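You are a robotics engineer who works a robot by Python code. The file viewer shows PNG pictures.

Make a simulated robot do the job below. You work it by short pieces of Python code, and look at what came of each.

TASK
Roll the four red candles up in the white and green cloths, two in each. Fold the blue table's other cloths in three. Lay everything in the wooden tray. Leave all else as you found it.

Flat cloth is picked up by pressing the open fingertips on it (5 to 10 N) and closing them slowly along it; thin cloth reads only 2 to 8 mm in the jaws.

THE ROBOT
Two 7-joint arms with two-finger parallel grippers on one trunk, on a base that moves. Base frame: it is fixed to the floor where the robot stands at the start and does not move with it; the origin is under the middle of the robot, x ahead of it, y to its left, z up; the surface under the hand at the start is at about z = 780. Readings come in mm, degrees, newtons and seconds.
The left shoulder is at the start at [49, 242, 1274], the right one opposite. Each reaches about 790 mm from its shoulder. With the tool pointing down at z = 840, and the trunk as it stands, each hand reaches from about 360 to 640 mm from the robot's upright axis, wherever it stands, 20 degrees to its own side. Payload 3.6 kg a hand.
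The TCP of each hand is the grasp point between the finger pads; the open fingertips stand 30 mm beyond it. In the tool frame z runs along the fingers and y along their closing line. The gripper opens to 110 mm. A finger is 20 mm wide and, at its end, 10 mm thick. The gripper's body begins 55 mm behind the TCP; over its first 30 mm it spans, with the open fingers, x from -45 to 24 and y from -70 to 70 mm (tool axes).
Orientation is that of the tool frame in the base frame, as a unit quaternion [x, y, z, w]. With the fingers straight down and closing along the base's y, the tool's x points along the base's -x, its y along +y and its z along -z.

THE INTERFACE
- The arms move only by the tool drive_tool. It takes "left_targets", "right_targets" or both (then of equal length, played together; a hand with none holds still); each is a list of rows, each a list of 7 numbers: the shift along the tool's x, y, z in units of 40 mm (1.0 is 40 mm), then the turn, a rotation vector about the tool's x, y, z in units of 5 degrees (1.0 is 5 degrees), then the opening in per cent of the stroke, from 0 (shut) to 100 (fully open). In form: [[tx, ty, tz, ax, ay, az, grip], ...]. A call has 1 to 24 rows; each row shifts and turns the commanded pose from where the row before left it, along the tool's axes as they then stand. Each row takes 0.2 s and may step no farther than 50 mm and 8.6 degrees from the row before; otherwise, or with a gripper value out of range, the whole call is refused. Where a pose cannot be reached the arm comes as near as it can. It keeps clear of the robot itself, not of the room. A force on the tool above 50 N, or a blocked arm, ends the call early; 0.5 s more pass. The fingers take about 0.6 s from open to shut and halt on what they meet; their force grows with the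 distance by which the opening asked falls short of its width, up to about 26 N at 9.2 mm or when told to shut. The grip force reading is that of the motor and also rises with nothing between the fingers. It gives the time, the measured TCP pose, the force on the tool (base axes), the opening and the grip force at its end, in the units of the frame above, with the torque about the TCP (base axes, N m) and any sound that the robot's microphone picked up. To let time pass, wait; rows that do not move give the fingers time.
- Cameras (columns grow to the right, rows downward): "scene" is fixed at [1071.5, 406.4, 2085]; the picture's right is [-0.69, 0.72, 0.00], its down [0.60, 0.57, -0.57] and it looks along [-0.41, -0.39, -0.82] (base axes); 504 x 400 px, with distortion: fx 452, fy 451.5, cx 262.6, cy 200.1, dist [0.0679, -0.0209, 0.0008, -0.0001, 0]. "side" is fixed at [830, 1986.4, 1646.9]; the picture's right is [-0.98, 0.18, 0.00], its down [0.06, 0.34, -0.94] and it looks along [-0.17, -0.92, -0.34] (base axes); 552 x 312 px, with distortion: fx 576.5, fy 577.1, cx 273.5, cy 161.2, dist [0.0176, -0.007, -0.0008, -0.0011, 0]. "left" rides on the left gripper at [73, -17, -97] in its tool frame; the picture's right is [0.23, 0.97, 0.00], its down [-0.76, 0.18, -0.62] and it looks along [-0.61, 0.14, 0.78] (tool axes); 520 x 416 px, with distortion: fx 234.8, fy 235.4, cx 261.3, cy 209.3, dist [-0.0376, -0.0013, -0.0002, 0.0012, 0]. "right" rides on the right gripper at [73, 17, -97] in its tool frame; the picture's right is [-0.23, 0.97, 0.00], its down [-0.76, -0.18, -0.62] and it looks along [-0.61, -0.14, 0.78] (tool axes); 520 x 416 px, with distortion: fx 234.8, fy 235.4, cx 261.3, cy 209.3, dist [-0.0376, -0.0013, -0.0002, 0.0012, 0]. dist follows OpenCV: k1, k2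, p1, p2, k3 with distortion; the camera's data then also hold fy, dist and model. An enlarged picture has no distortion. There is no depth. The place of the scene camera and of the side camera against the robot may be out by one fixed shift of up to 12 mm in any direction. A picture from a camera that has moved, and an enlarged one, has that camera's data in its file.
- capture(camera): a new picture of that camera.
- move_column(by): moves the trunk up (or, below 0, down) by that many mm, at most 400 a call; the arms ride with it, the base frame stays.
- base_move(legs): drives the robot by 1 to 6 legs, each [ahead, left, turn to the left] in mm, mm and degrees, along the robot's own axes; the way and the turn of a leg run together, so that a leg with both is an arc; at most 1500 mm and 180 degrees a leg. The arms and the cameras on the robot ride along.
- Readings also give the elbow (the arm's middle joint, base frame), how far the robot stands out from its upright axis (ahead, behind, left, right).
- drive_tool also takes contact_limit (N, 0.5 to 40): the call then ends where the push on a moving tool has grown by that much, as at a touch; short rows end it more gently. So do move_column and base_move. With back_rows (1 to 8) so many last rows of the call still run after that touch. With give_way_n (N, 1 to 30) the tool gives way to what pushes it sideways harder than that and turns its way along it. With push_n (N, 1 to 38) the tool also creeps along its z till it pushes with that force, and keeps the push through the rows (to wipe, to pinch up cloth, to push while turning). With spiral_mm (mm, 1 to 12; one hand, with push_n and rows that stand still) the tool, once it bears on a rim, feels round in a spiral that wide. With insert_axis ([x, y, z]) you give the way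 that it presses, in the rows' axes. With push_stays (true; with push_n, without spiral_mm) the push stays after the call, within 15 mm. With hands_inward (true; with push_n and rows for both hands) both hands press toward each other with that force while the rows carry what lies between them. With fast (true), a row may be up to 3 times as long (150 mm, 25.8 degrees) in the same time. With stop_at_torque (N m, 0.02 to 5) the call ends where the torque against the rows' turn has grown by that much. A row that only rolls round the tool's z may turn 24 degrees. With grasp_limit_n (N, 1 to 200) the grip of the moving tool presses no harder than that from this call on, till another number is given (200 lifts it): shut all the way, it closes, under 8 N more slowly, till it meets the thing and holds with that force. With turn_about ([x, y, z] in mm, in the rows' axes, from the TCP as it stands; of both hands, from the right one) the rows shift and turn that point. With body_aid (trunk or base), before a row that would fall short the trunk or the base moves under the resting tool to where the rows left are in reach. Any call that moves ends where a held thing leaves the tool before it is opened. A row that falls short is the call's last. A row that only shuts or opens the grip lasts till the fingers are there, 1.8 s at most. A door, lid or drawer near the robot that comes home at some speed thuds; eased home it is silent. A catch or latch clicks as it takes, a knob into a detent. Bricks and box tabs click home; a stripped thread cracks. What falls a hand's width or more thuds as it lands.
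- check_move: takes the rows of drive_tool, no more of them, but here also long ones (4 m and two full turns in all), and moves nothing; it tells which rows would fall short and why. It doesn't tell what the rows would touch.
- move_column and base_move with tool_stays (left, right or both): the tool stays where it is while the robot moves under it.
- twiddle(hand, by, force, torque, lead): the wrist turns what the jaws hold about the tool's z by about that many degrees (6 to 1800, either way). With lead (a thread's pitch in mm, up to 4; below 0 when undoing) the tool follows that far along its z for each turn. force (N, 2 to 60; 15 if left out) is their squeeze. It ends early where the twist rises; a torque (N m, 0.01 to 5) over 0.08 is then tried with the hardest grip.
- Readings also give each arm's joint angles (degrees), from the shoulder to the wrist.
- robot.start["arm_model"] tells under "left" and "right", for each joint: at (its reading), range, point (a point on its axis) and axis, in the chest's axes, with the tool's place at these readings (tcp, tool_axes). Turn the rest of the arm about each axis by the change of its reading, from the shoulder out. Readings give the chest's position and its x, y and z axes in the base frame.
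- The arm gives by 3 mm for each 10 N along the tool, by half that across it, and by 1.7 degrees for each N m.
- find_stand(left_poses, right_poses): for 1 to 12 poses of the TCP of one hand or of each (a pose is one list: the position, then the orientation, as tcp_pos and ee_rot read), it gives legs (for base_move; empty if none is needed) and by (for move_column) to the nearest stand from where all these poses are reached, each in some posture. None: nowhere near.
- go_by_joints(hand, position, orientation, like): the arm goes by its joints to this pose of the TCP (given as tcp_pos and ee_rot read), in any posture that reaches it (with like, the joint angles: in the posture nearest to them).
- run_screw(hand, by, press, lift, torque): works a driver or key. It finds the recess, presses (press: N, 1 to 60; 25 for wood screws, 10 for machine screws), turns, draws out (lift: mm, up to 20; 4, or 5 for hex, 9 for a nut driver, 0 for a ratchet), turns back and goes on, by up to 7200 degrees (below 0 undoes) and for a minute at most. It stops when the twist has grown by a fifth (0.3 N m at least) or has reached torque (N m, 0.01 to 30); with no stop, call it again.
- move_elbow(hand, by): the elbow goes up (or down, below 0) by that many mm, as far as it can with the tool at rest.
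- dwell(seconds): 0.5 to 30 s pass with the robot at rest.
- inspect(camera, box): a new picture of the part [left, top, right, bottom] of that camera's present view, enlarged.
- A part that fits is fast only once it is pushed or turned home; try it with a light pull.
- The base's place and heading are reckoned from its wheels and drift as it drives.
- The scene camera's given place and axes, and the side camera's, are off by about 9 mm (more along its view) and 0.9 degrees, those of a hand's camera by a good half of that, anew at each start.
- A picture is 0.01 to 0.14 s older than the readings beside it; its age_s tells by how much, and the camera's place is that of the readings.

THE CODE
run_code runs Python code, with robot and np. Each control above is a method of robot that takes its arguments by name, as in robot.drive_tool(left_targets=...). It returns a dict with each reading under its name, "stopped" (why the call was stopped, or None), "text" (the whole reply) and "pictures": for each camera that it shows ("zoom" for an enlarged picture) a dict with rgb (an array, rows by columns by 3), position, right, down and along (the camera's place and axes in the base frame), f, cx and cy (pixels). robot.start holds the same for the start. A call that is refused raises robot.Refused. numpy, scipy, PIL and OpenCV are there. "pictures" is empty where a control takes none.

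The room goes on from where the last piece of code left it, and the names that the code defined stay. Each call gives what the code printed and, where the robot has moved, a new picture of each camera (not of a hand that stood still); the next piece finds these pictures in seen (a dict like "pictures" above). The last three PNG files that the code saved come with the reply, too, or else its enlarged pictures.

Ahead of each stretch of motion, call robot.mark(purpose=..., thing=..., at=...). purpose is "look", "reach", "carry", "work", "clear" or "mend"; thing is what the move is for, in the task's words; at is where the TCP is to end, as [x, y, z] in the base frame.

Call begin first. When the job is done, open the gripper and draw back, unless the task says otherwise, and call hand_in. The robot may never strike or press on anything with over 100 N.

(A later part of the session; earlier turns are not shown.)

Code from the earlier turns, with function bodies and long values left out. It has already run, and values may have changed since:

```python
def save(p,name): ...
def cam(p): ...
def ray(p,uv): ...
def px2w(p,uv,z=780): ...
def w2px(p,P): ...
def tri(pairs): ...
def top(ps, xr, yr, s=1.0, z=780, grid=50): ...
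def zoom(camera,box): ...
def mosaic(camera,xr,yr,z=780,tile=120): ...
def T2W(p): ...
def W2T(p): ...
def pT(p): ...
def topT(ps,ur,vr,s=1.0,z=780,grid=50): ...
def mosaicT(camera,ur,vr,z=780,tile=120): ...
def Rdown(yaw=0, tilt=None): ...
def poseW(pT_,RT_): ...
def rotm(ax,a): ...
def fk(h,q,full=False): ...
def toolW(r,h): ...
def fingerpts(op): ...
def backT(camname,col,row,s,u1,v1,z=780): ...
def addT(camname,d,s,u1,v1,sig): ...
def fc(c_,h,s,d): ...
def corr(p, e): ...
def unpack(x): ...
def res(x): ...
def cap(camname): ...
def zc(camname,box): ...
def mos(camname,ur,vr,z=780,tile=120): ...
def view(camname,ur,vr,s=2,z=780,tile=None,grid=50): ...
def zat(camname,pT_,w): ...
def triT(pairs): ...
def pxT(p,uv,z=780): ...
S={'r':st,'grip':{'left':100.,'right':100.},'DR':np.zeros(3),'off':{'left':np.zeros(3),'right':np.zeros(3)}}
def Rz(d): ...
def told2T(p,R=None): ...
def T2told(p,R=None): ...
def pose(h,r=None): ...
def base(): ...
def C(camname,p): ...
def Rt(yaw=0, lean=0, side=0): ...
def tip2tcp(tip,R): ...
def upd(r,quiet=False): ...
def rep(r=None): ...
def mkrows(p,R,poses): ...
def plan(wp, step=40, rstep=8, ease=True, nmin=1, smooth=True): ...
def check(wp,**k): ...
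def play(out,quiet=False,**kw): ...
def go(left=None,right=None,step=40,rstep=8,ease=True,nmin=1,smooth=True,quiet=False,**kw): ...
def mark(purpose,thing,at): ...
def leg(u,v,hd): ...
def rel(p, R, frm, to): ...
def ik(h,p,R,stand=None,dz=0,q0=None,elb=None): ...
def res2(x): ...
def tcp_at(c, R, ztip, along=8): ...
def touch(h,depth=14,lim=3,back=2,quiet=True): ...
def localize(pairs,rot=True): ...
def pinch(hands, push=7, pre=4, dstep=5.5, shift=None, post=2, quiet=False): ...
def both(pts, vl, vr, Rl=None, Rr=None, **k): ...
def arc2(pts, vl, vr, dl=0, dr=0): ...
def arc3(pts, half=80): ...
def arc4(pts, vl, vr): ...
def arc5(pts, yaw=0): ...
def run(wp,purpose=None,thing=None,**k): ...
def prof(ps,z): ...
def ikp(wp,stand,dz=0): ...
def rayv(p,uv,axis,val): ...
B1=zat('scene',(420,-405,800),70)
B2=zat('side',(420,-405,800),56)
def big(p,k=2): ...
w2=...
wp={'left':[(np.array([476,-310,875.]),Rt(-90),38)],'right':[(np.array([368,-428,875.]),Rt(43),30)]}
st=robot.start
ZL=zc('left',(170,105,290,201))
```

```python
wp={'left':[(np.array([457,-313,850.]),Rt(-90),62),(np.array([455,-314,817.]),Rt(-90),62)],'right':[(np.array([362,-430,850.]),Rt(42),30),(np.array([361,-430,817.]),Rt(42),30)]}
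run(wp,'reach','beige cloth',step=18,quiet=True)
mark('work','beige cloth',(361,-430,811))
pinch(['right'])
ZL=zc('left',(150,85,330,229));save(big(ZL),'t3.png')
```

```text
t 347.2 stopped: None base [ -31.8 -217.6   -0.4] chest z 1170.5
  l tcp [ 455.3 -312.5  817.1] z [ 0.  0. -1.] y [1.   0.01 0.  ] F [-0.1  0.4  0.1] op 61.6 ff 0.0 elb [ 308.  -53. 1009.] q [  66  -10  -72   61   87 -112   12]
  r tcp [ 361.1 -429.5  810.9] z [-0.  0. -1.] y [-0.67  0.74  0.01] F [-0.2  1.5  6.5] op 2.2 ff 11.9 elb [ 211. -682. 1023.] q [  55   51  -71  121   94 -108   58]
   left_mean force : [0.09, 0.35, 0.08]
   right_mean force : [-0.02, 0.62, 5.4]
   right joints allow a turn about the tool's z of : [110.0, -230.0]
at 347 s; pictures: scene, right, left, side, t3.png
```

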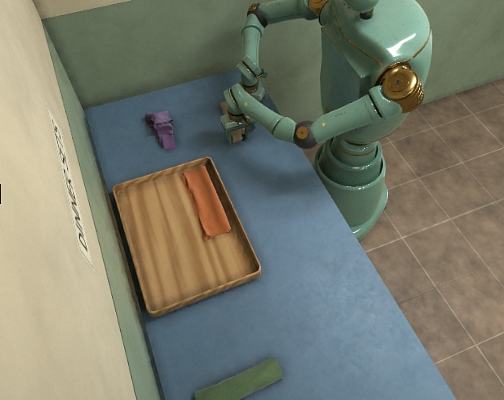

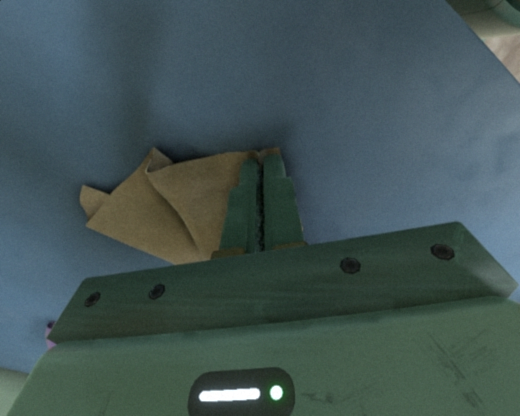

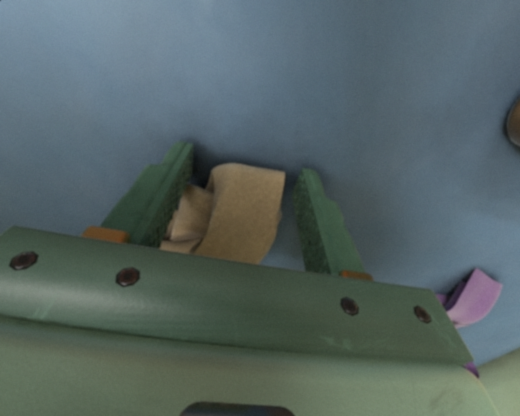

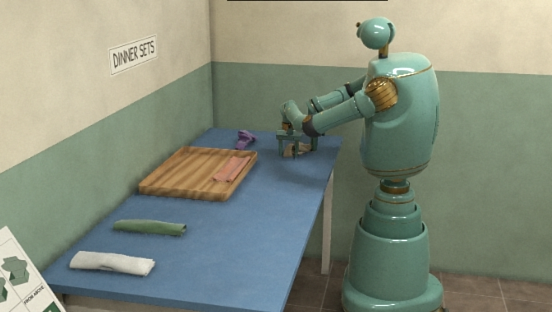

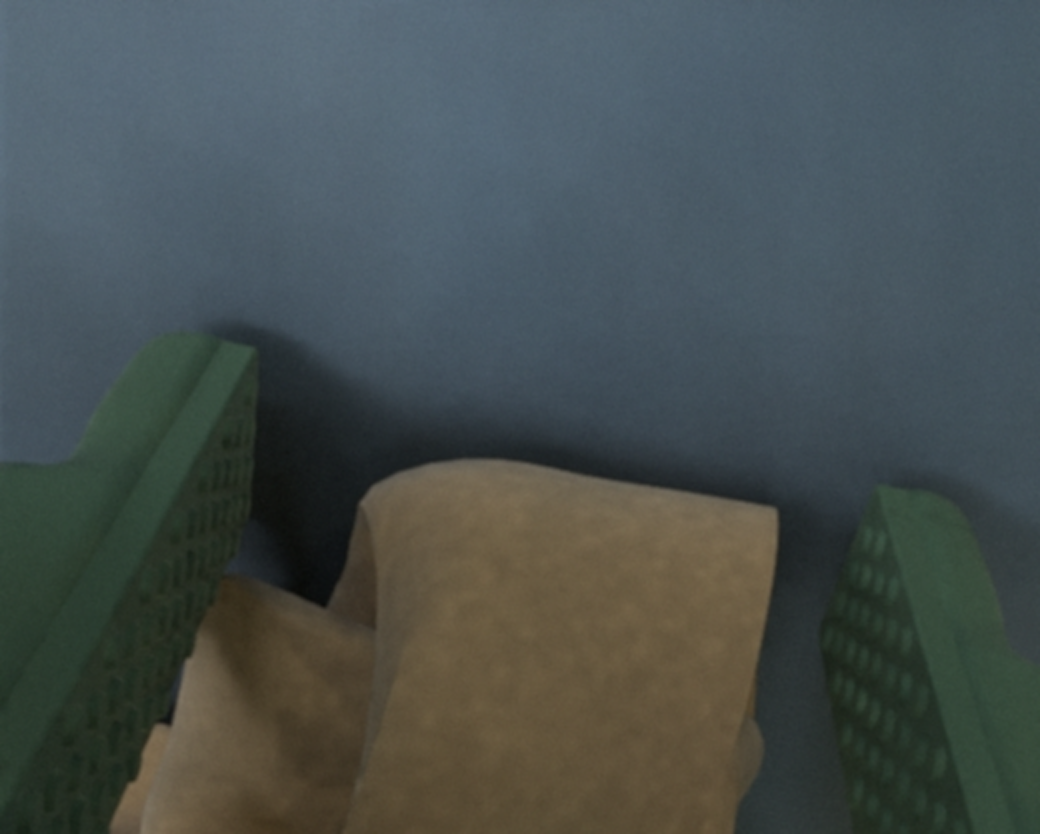

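```python
mark('work','beige cloth',(455,-312,816))
go(left=[(np.array([455.3,-312,816.]),Rt(-90),0),(None,None,0)],nmin=12,ease=False)
ZL=zc('left',(150,85,330,229));save(big(ZL),'t3.png')
```

```text
t 350.1 stopped: None base [ -31.8 -217.6   -0.4] chest z 1170.5
  l tcp [ 455.4 -312.4  816. ] z [-0.01  0.   -1.  ] y [ 1.   -0.   -0.01] F [-0.3  0.1  0.5] op 8.8 ff 18.4 elb [ 308.  -56. 1009.] q [  66  -10  -72   60   87 -112   11]
  r tcp [ 361.1 -429.5  810.9] z [-0.  0. -1.] y [-0.67  0.74  0.01] F [-0.   1.6  6.5] op 2.2 ff 11.7 elb [ 211. -682. 1023.] q [  55   51  -71  121   94 -108   58]
   left_mean force : [-0.03, 0.23, 0.59]
   right_mean force : [0.52, 1.5, 6.45]
   left joints allow a turn about the tool's z of : [180.0, -160.0]
at 350 s; pictures: scene, left, side, t3.png
```

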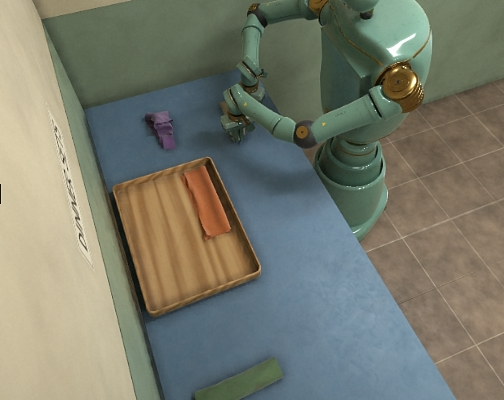

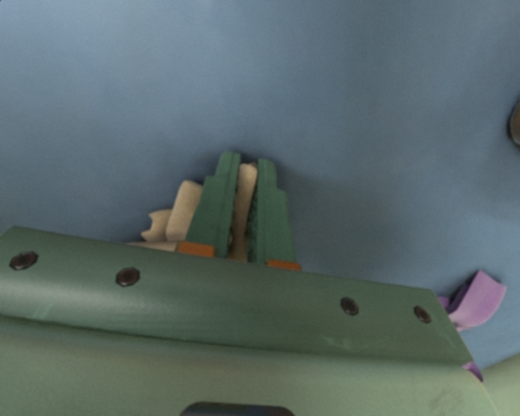

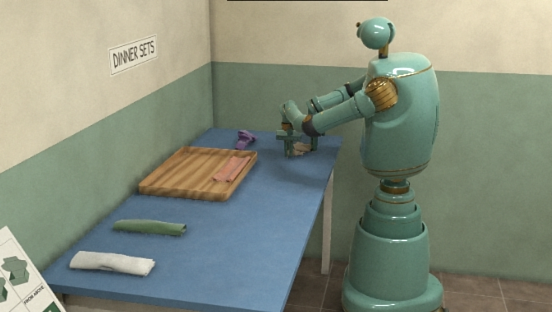

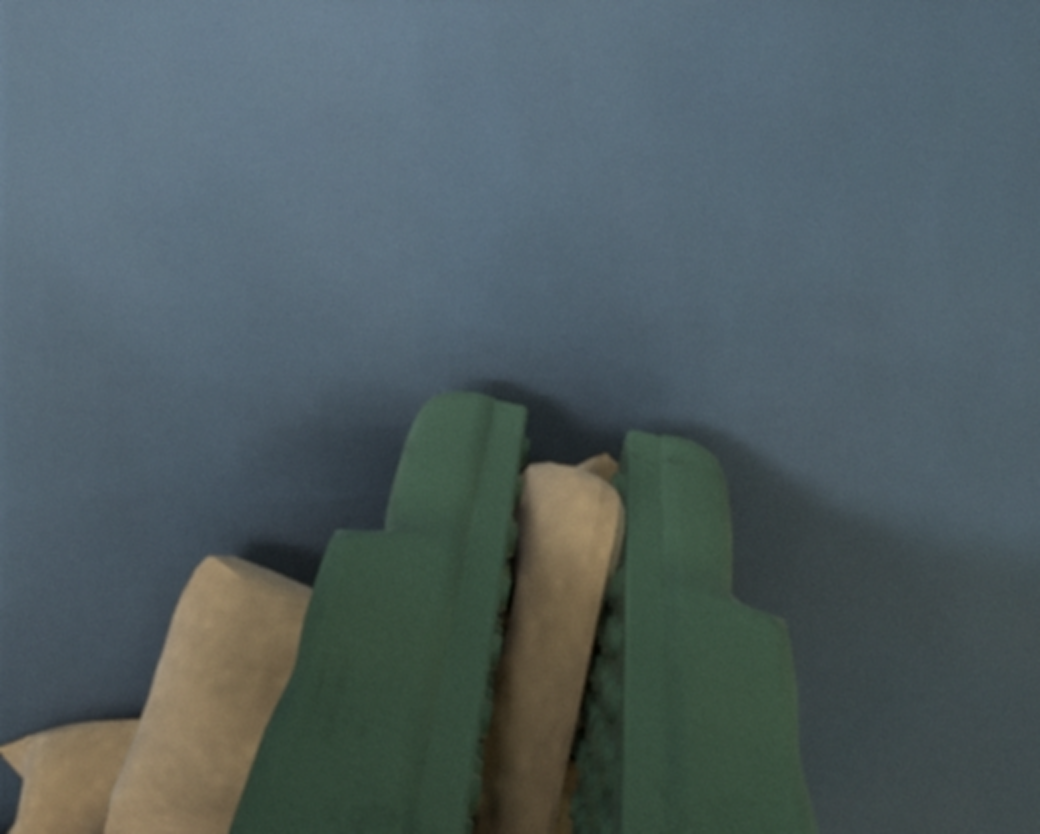

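```python
b=arc5([(490,-165,470,-350,1020,18),(525,-115,525,-318,1095,36)])
wp={'left':[(np.array([455,-305,850.]),Rt(-90),None),(np.array([458,-255,940.]),Rt(-90,0,-4),None)]+b['left'],
    'right':[(np.array([366,-427,848.]),Rt(46),None),(np.array([405,-405,940.]),Rt(66,0,4),None)]+b['right']}
run(wp,'work','beige cloth',step=30)
save(big(zat('side',(525,-215,960),130)),'t1.png');save(big(zat('scene',(525,-215,960),130)),'t2.png')
```

```text
t 353.5 stopped: None base [ -31.8 -217.6   -0.4] chest z 1169.2
  l tcp [ 508.  -114.1 1117.3] z [ 0.59 -0.   -0.81] y [0.81 0.   0.59] F [ 0.  -0.8 -0.4] op 3.0 ff 3.8 elb [ 337.  148. 1138.] q [  91   28  -61  113  107 -137   32]
  r tcp [ 507.5 -316.5 1116. ] z [ 0.59 -0.   -0.81] y [-0.81 -0.   -0.59] F [-0.   1.1 -0.3] op 2.2 ff 11.1 elb [ 339. -574. 1150.] q [  94   26  -63  113  109 -138   34]
   left joints allow a turn about the tool's z of : [210.0, -140.0]
   right joints allow a turn about the tool's z of : [140.0, -220.0]
at 354 s; pictures: scene, right, left, side, t1.png, t2.png
```

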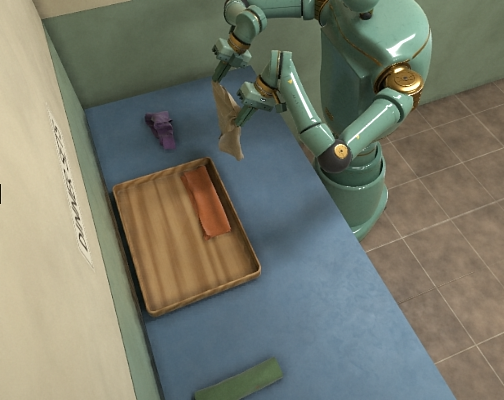

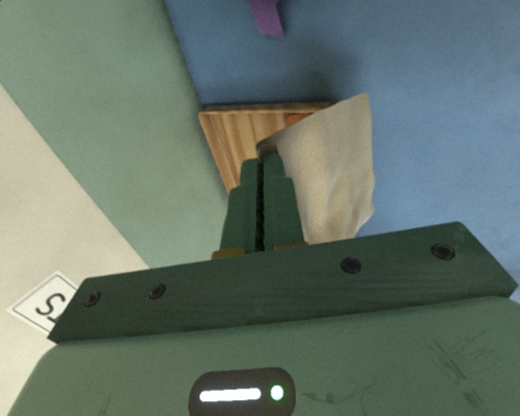

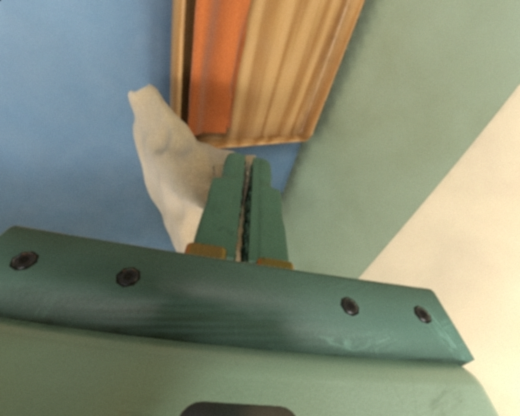

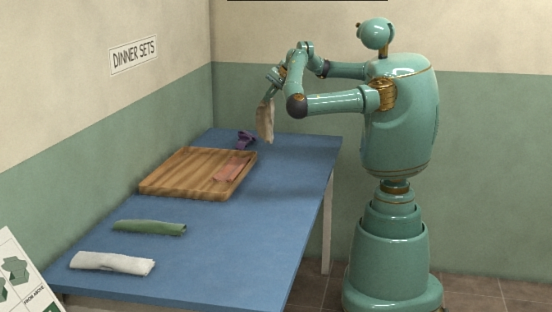

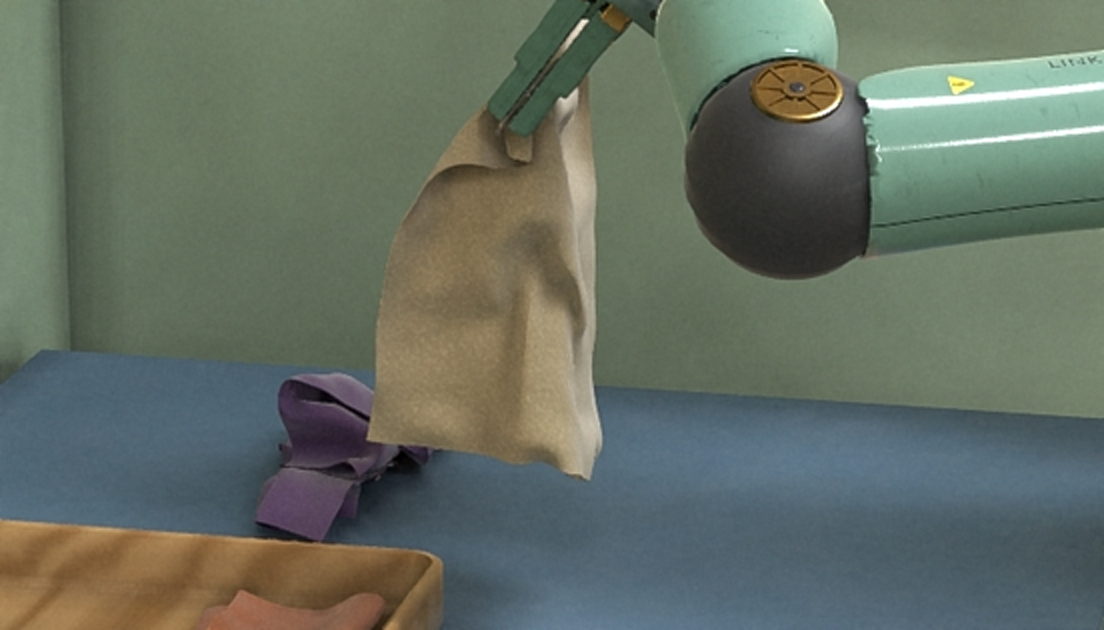

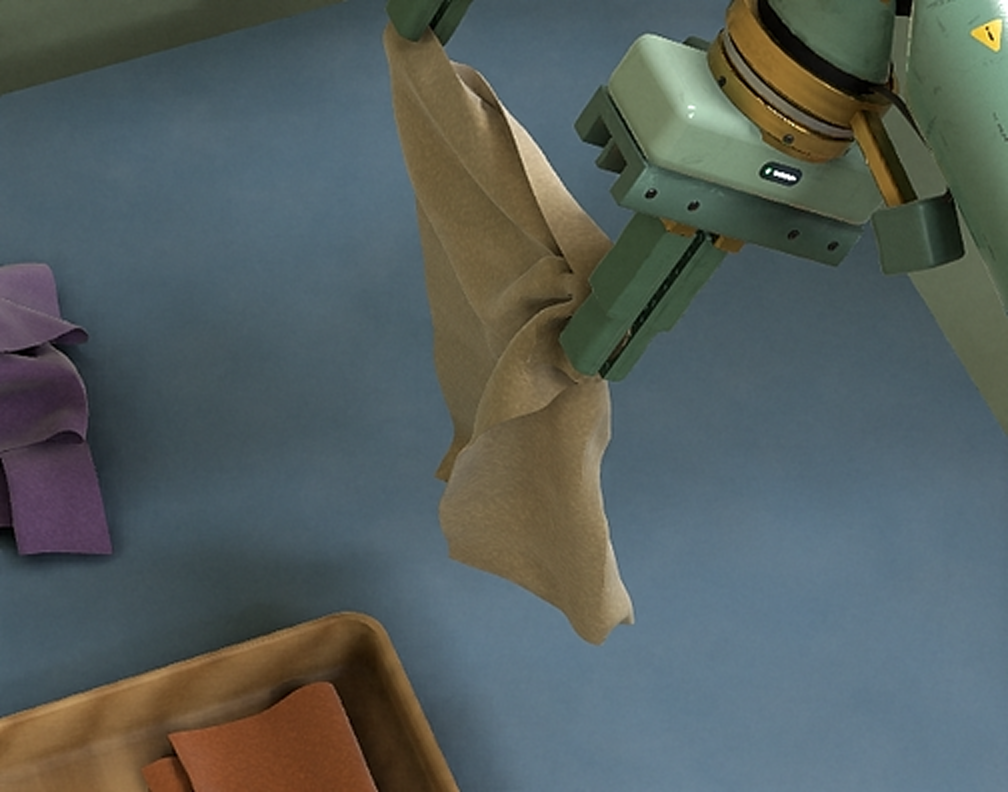

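```python
Z1=zc('left',(100,60,300,260));Z2=zc('right',(220,70,420,260))
save(np.hstack([big(Z1,1.5),big(Z2,1.5)]),'t1.png')
Z3=zat('scene',(525,-160,1050),70);save(big(Z3),'t2.png')
Z4=zat('side',(525,-160,1030),60);save(big(Z4),'t3.png')
Zs=zat('side',(525,-215,960),130);Zn=zat('scene',(525,-215,960),130)
print(triT([(Zs,(368/2,440/2)),(Zn,(452/2,556/2))]),triT([(Zs,(585/2,480/2)),(Zn,(600/2,643/2))]),triT([(Zs,(368/2,440/2)),(Zn,(440/2,478/2))]))
```

```text
(array([ 589.3, -154.7,  920.5]), [22.9, 22.9]) (array([ 504.7, -135.5,  891.6]), [14.8, 14.8]) (array([ 589.3, -192.3,  916.6]), [35.2, 35.2])
at 356 s; pictures: t1.png, t2.png, t3.png
```

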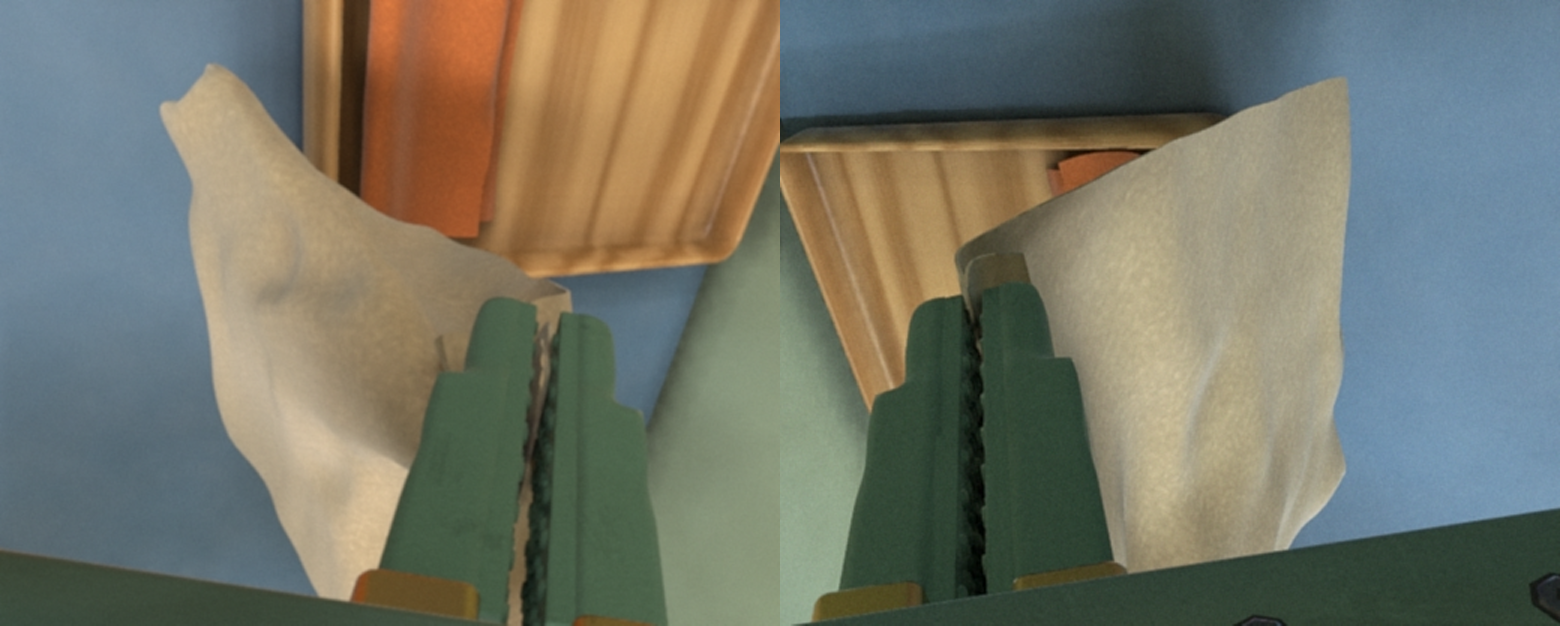

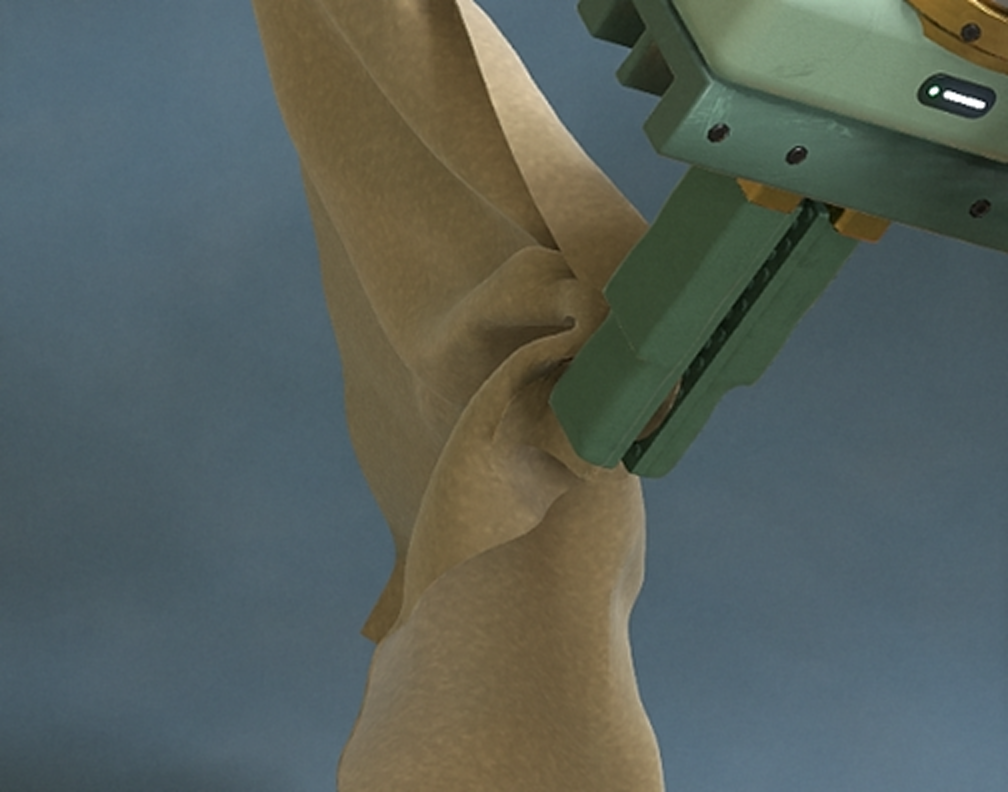

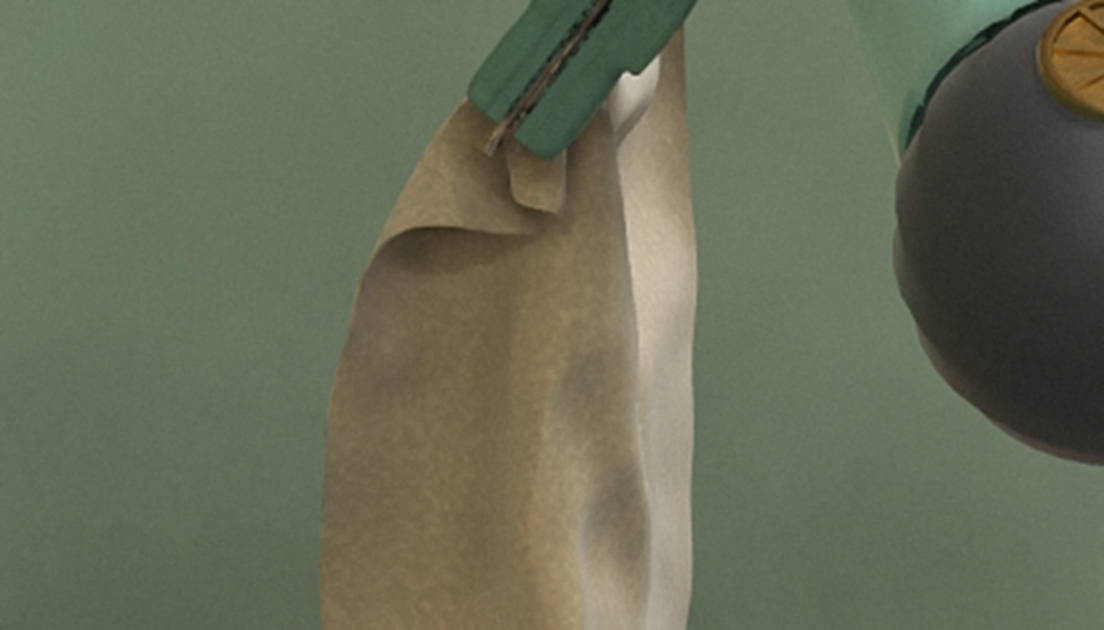

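```python
print(triT([(Zn,(440/2,478/2)),(Z2,(567/1.5,80/1.5))]),triT([(Zn,(600/2,643/2)),(Z1,(210/1.5,65/1.5))]),triT([(Zs,(368/2,440/2)),(Z1,(568/1.5,290/1.5))]))
wp={'left':[(tip2tcp([520,-124,1055],Rt(-50)@rotm([1,0,0],np.radians(-14))),Rt(-50)@rotm([1,0,0],np.radians(-14)),None),(np.array([515,-128,1040.]),Rt(15),None)],
    'right':[(tip2tcp([522,-317,1055],Rt(90,0,18)),Rt(90,0,18),None),(np.array([522,-317,1040.]),Rt(90),None)]}
run(wp,'work','beige cloth',step=26,rstep=7.5)
save(big(zat('side',(525,-215,900),130)),'t1.png');save(big(zat('scene',(525,-215,900),130)),'t2.png')
```

```text
(array([ 534.5, -288.2,  836.5]), [6.5, 6.5]) (array([ 518.2, -118.8,  896.5]), [2.6, 2.6]) (array([ 643.9, -195.4,  913.1]), [30.1, 30.1])
t 359.8 stopped: None base [ -31.8 -217.6   -0.4] chest z 1169.6
  l tcp [ 514.4 -128.9 1040.8] z [-0.01 -0.   -1.  ] y [-0.25  0.97 -0.  ] F [-0.5 -3.5 -0.9] op 4.2 ff 6.9 elb [ 348.  118. 1200.] q [ 106   22  -88   83  134 -116  115]
  r tcp [ 521.6 -317.2 1040.4] z [-0. -0. -1.] y [-1.  0.  0.] F [0.7 4.1 0.2] op 2.2 ff 11.5 elb [ 350. -540. 1149.] q [  94   20  -69   83  135 -138   23]
   left joints allow a turn about the tool's z of : [320.0, -90.0]
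   right joints allow a turn about the tool's z of : [200.0, -210.0]
at 360 s; pictures: scene, right, left, side, t1.png, t2.png
```

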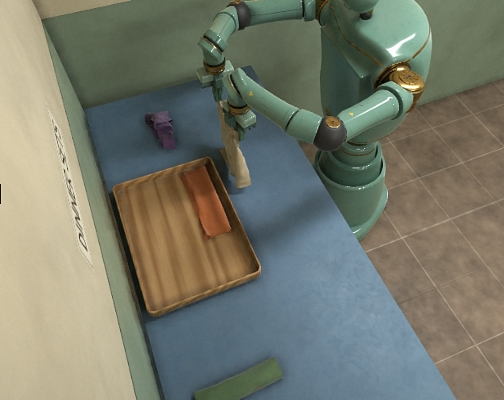

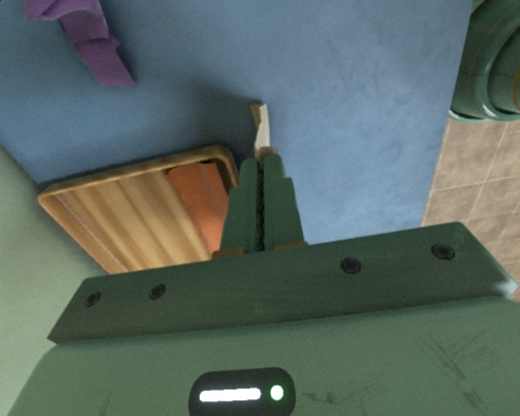

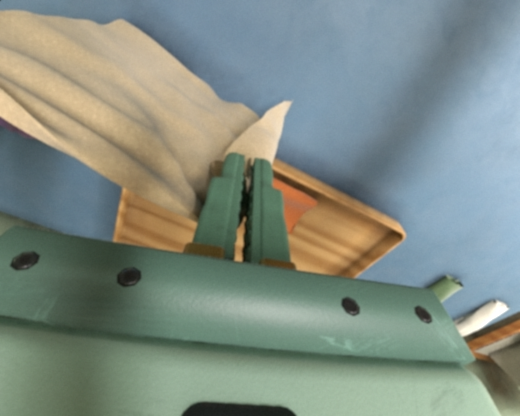

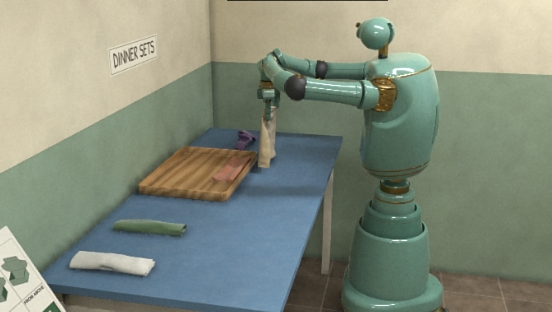

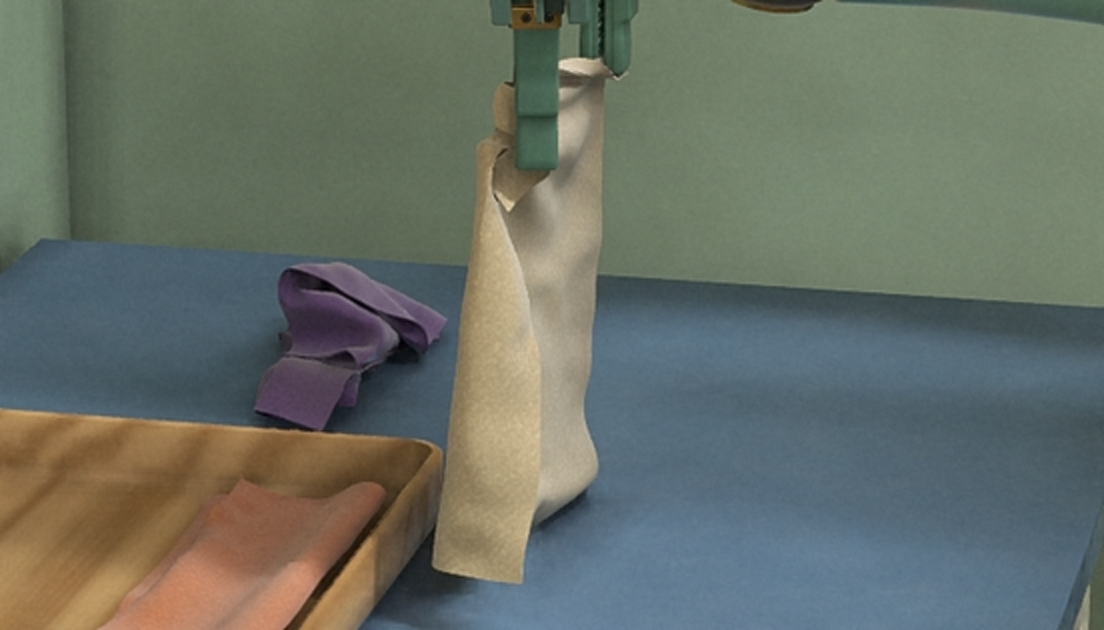

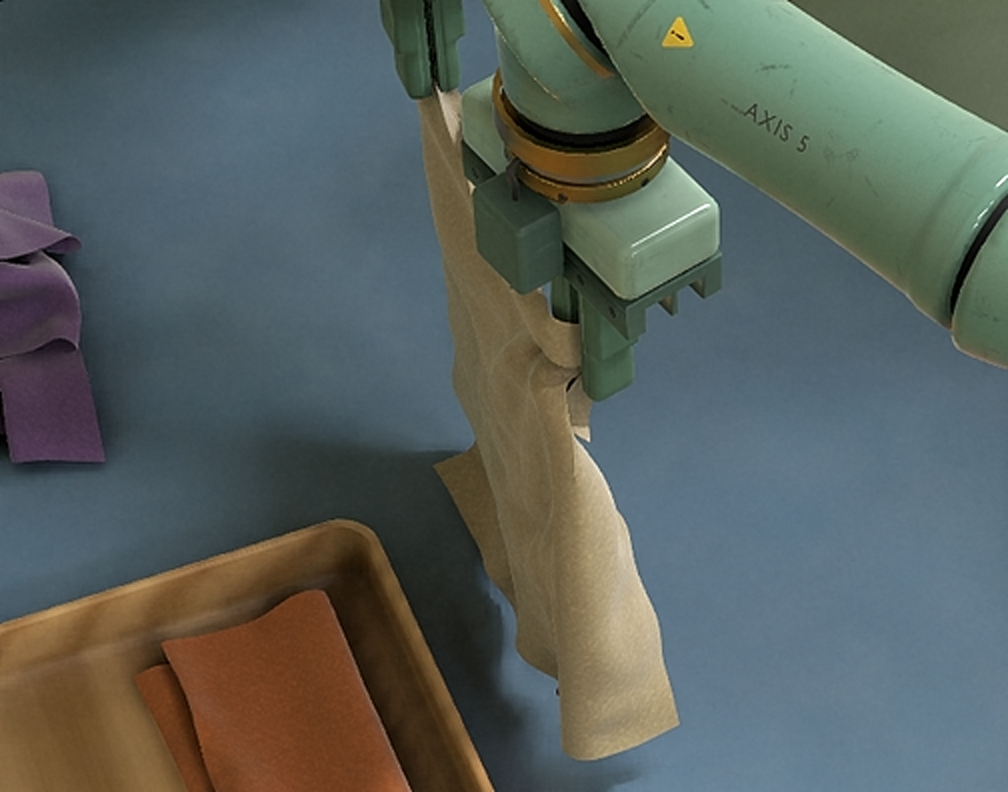

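```python
wp={'left':[(np.array([508,-134,1036.]),Rt(-20),None)],'right':[(np.array([514,-317,1036.]),Rt(90),None)]}
run(wp,'work','beige cloth',step=20,rstep=7)
save(big(zat('side',(525,-215,900),130)),'t1.png');save(big(zat('scene',(525,-215,900),130)),'t2.png')
```

```text
t 364.6 stopped: None base [ -31.8 -217.6   -0.4] chest z 1170.2
  l tcp [ 508.7 -133.  1035.5] z [ 0.  0. -1.] y [0.34 0.94 0.01] F [-0.1  0.4  0. ] op 2.9 ff 3.7 elb [ 350.  116. 1178.] q [ 101   22  -82   85  132 -122   86]
  r tcp [ 514.2 -317.9 1035.6] z [ 0.   -0.01 -1.  ] y [-1.  0. -0.] F [ 0.4  0.6 -0.5] op 2.1 ff 10.7 elb [ 347. -545. 1142.] q [  93   21  -68   85  135 -140   25]
   left joints allow a turn about the tool's z of : [280.0, -130.0]
   right joints allow a turn about the tool's z of : [200.0, -210.0]
at 365 s; pictures: scene, right, left, side, t1.png, t2.png
```

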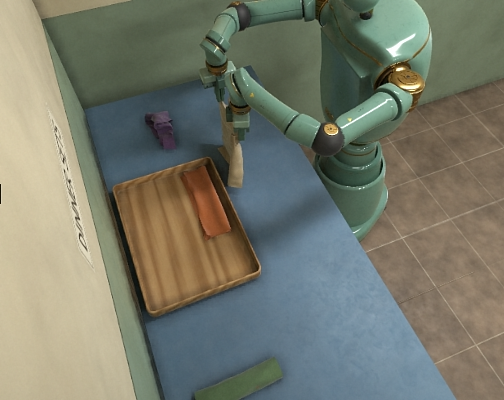

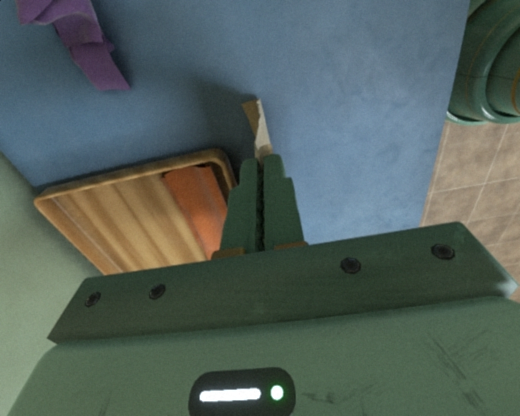

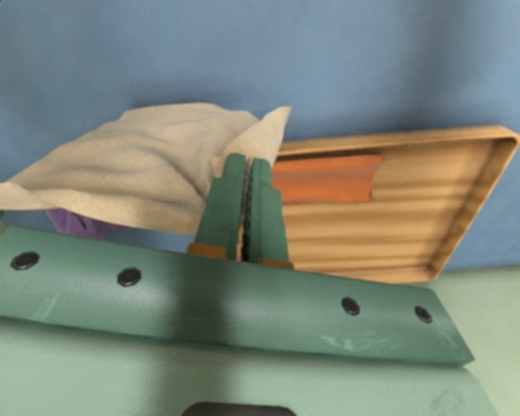

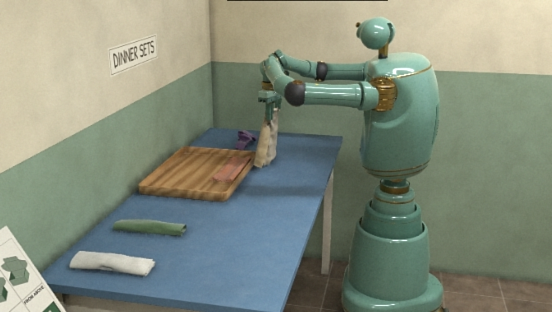

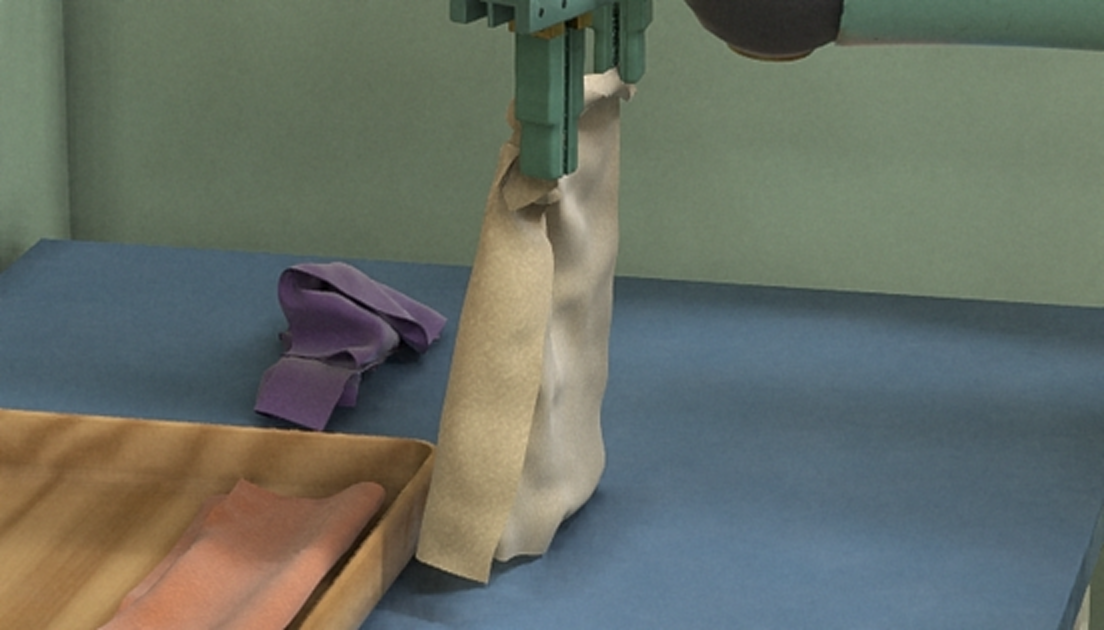

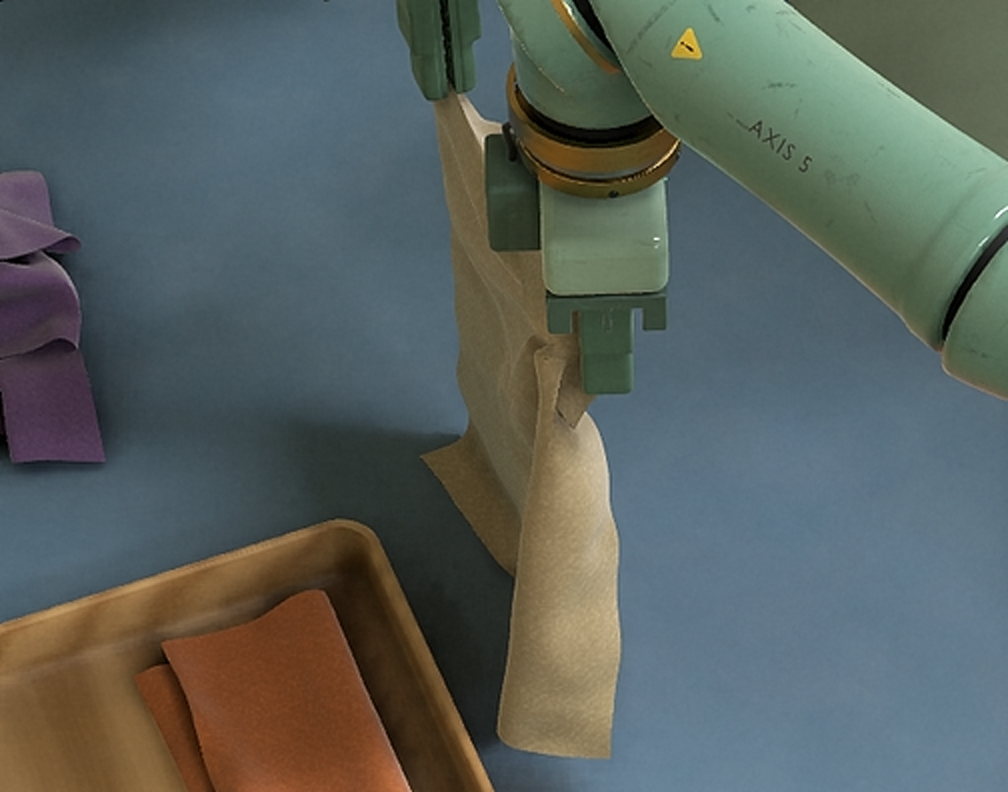

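```python
wp={'left':[(np.array([470,-152,1000.]),Rt(-20),None),(np.array([395,-180,925.]),Rt(-20),None)],'right':[(np.array([476,-337,1000.]),Rt(90),None),(np.array([401,-365,927.]),Rt(90),None)]}
run(wp,'work','beige cloth',step=22,rstep=7)
save(big(zat('side',(450,-250,830),120)),'t1.png');save(big(zat('scene',(450,-250,830),120)),'t2.png')
```

```text
t 370.3 stopped: None base [ -31.8 -217.6   -0.4] chest z 1170.7
  l tcp [ 394.7 -180.2  924.8] z [ 0.   -0.01 -1.  ] y [ 0.34  0.94 -0.  ] F [-0.1  0.3  0.2] op 2.9 ff 3.4 elb [ 346.  114. 1110.] q [  88   22  -89  109  115 -110  102]
  r tcp [ 400.9 -365.   927.3] z [ 0.  0. -1.] y [-1. -0. -0.] F [ 0.5  0.2 -0.1] op 2.1 ff 11.1 elb [ 288. -629. 1061.] q [  73   38  -68  118  121 -130   31]
   left joints allow a turn about the tool's z of : [300.0, -110.0]
   right joints allow a turn about the tool's z of : [150.0, -220.0]
at 370 s; pictures: scene, right, left, side, t1.png, t2.png
```

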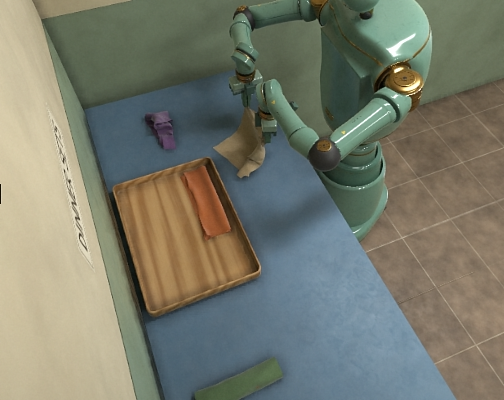

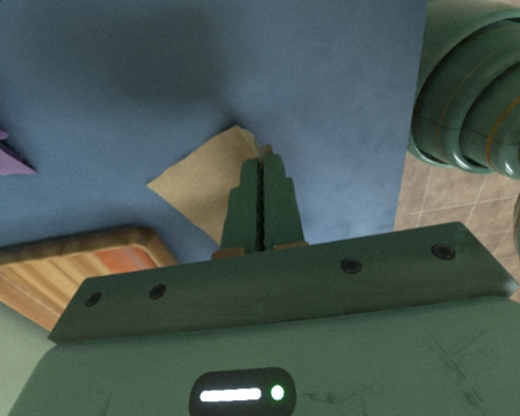

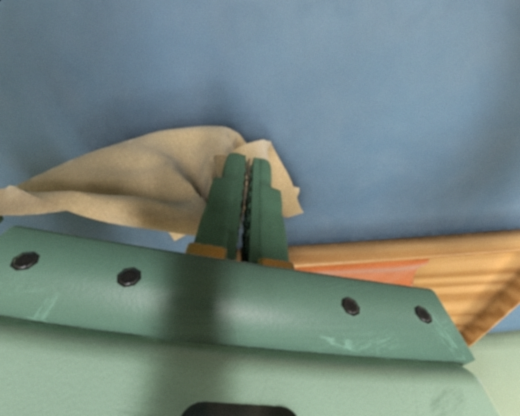

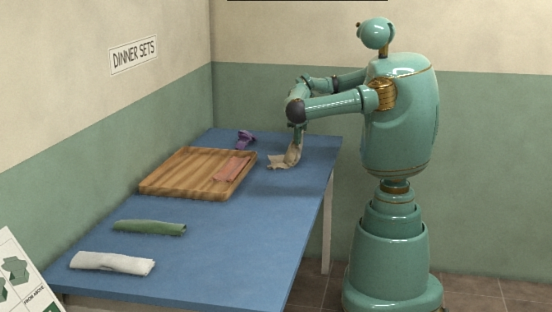

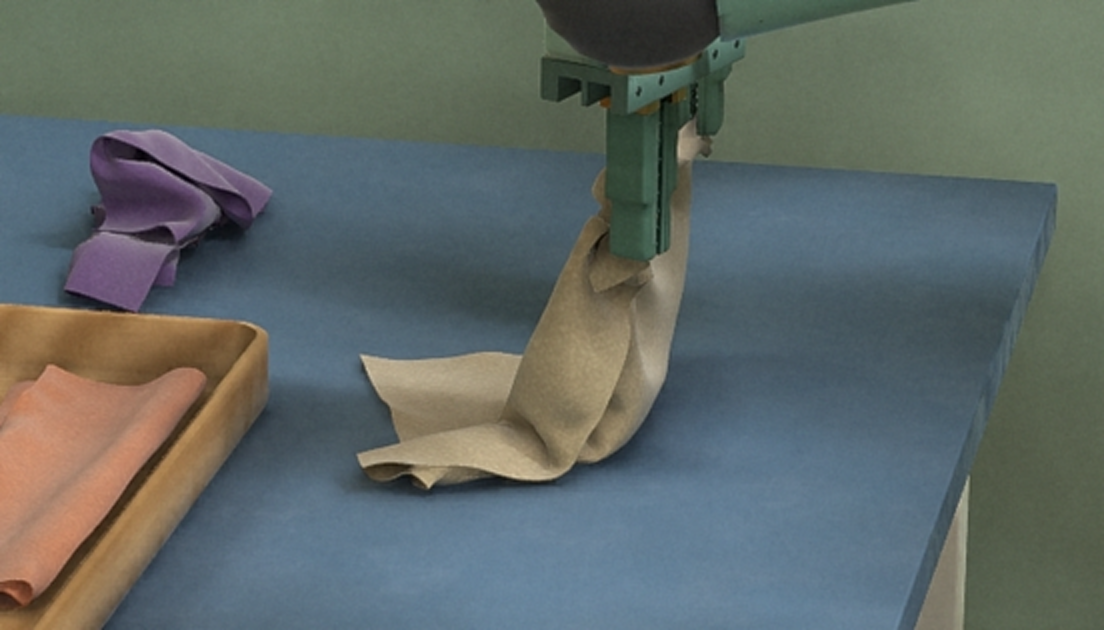

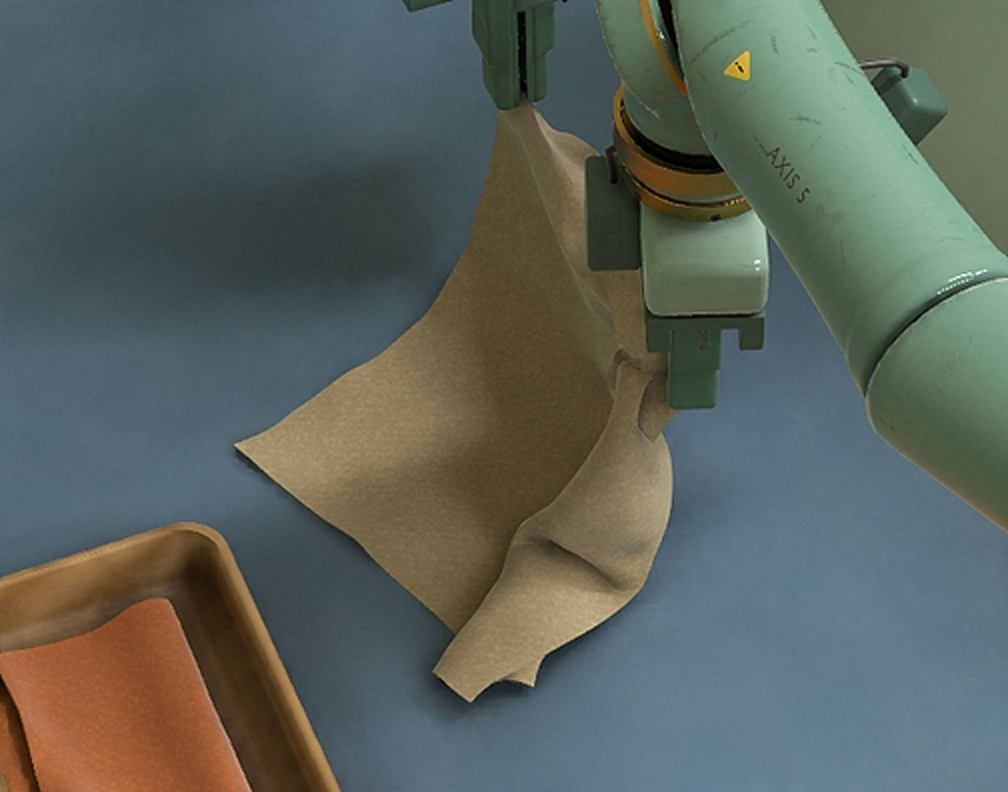

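```python
save(view('scene',(250,600),(-430,-60),2.6,781,grid=20),'t1.png')
pr=cap('right');save(topT([pr],(300,600),(-430,-130),2.6,781,20),'t2.png')
```

```text
at 370 s; pictures: t1.png, t2.png
```

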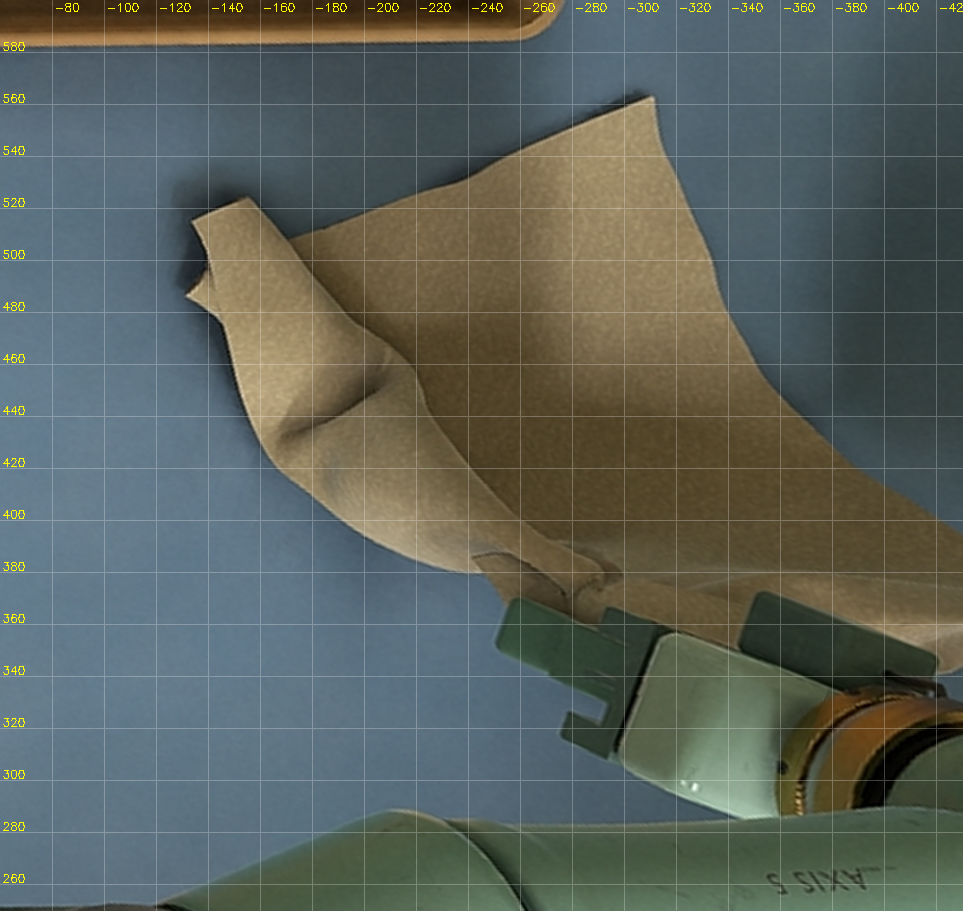

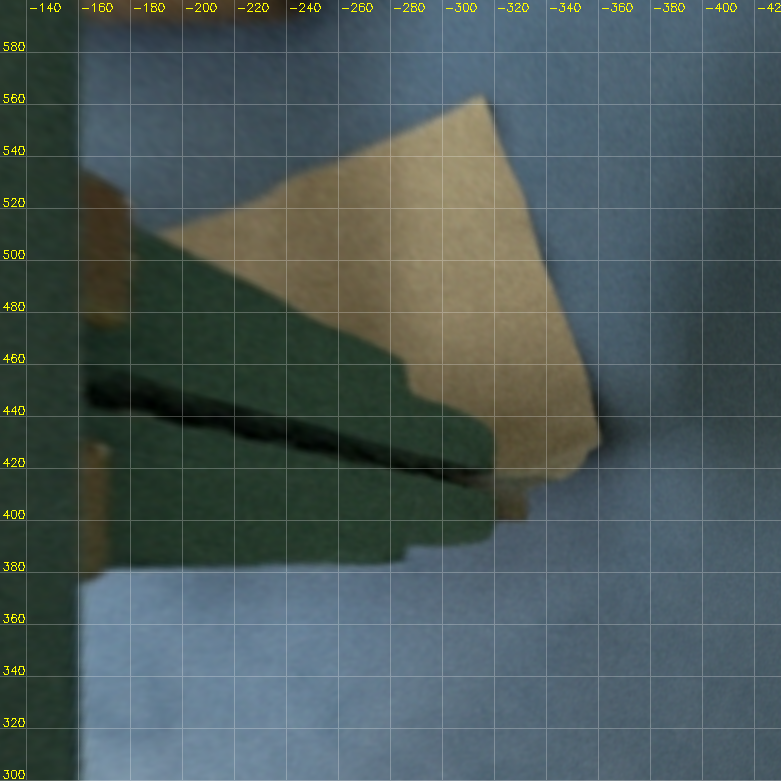

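```python
wp={'left':[(np.array([345,-170,875.]),Rt(-20),None),(np.array([315,-163,845.]),Rt(-20),None),(np.array([324,-163,826.]),Rt(-20),None)],
    'right':[(np.array([342,-355,872.]),Rt(90),None),(np.array([303,-348,840.]),Rt(90),None),(np.array([313,-348,816.]),Rt(90),None)]}
run(wp,'work','beige cloth',step=18,rstep=7)
save(big(zat('side',(420,-250,810),110)),'t1.png');save(view('scene',(230,600),(-430,-60),2.6,781,grid=20),'t2.png')
```

```text
t 372.8 stopped: None base [ -31.8 -217.6   -0.4] chest z 1170.4
  l tcp [ 323.7 -162.7  826.6] z [-0.    0.01 -1.  ] y [0.34 0.94 0.  ] F [-0.3  0.3 -0.2] op 2.9 ff 3.9 elb [ 317.  130. 1041.] q [  75   25  -96  118   96 -105  108]
  r tcp [ 312.5 -347.7  815.5] z [-0.  0. -1.] y [-1. -0.  0.] F [ 0.4  0.7 -0.4] op 2.1 ff 12.0 elb [ 231. -627.  979.] q [  52   38  -73  127   95 -124   33]
   left joints allow a turn about the tool's z of : [280.0, -60.0]
   right joints allow a turn about the tool's z of : [140.0, -210.0]
at 373 s; pictures: scene, right, left, side, t1.png, t2.png
```

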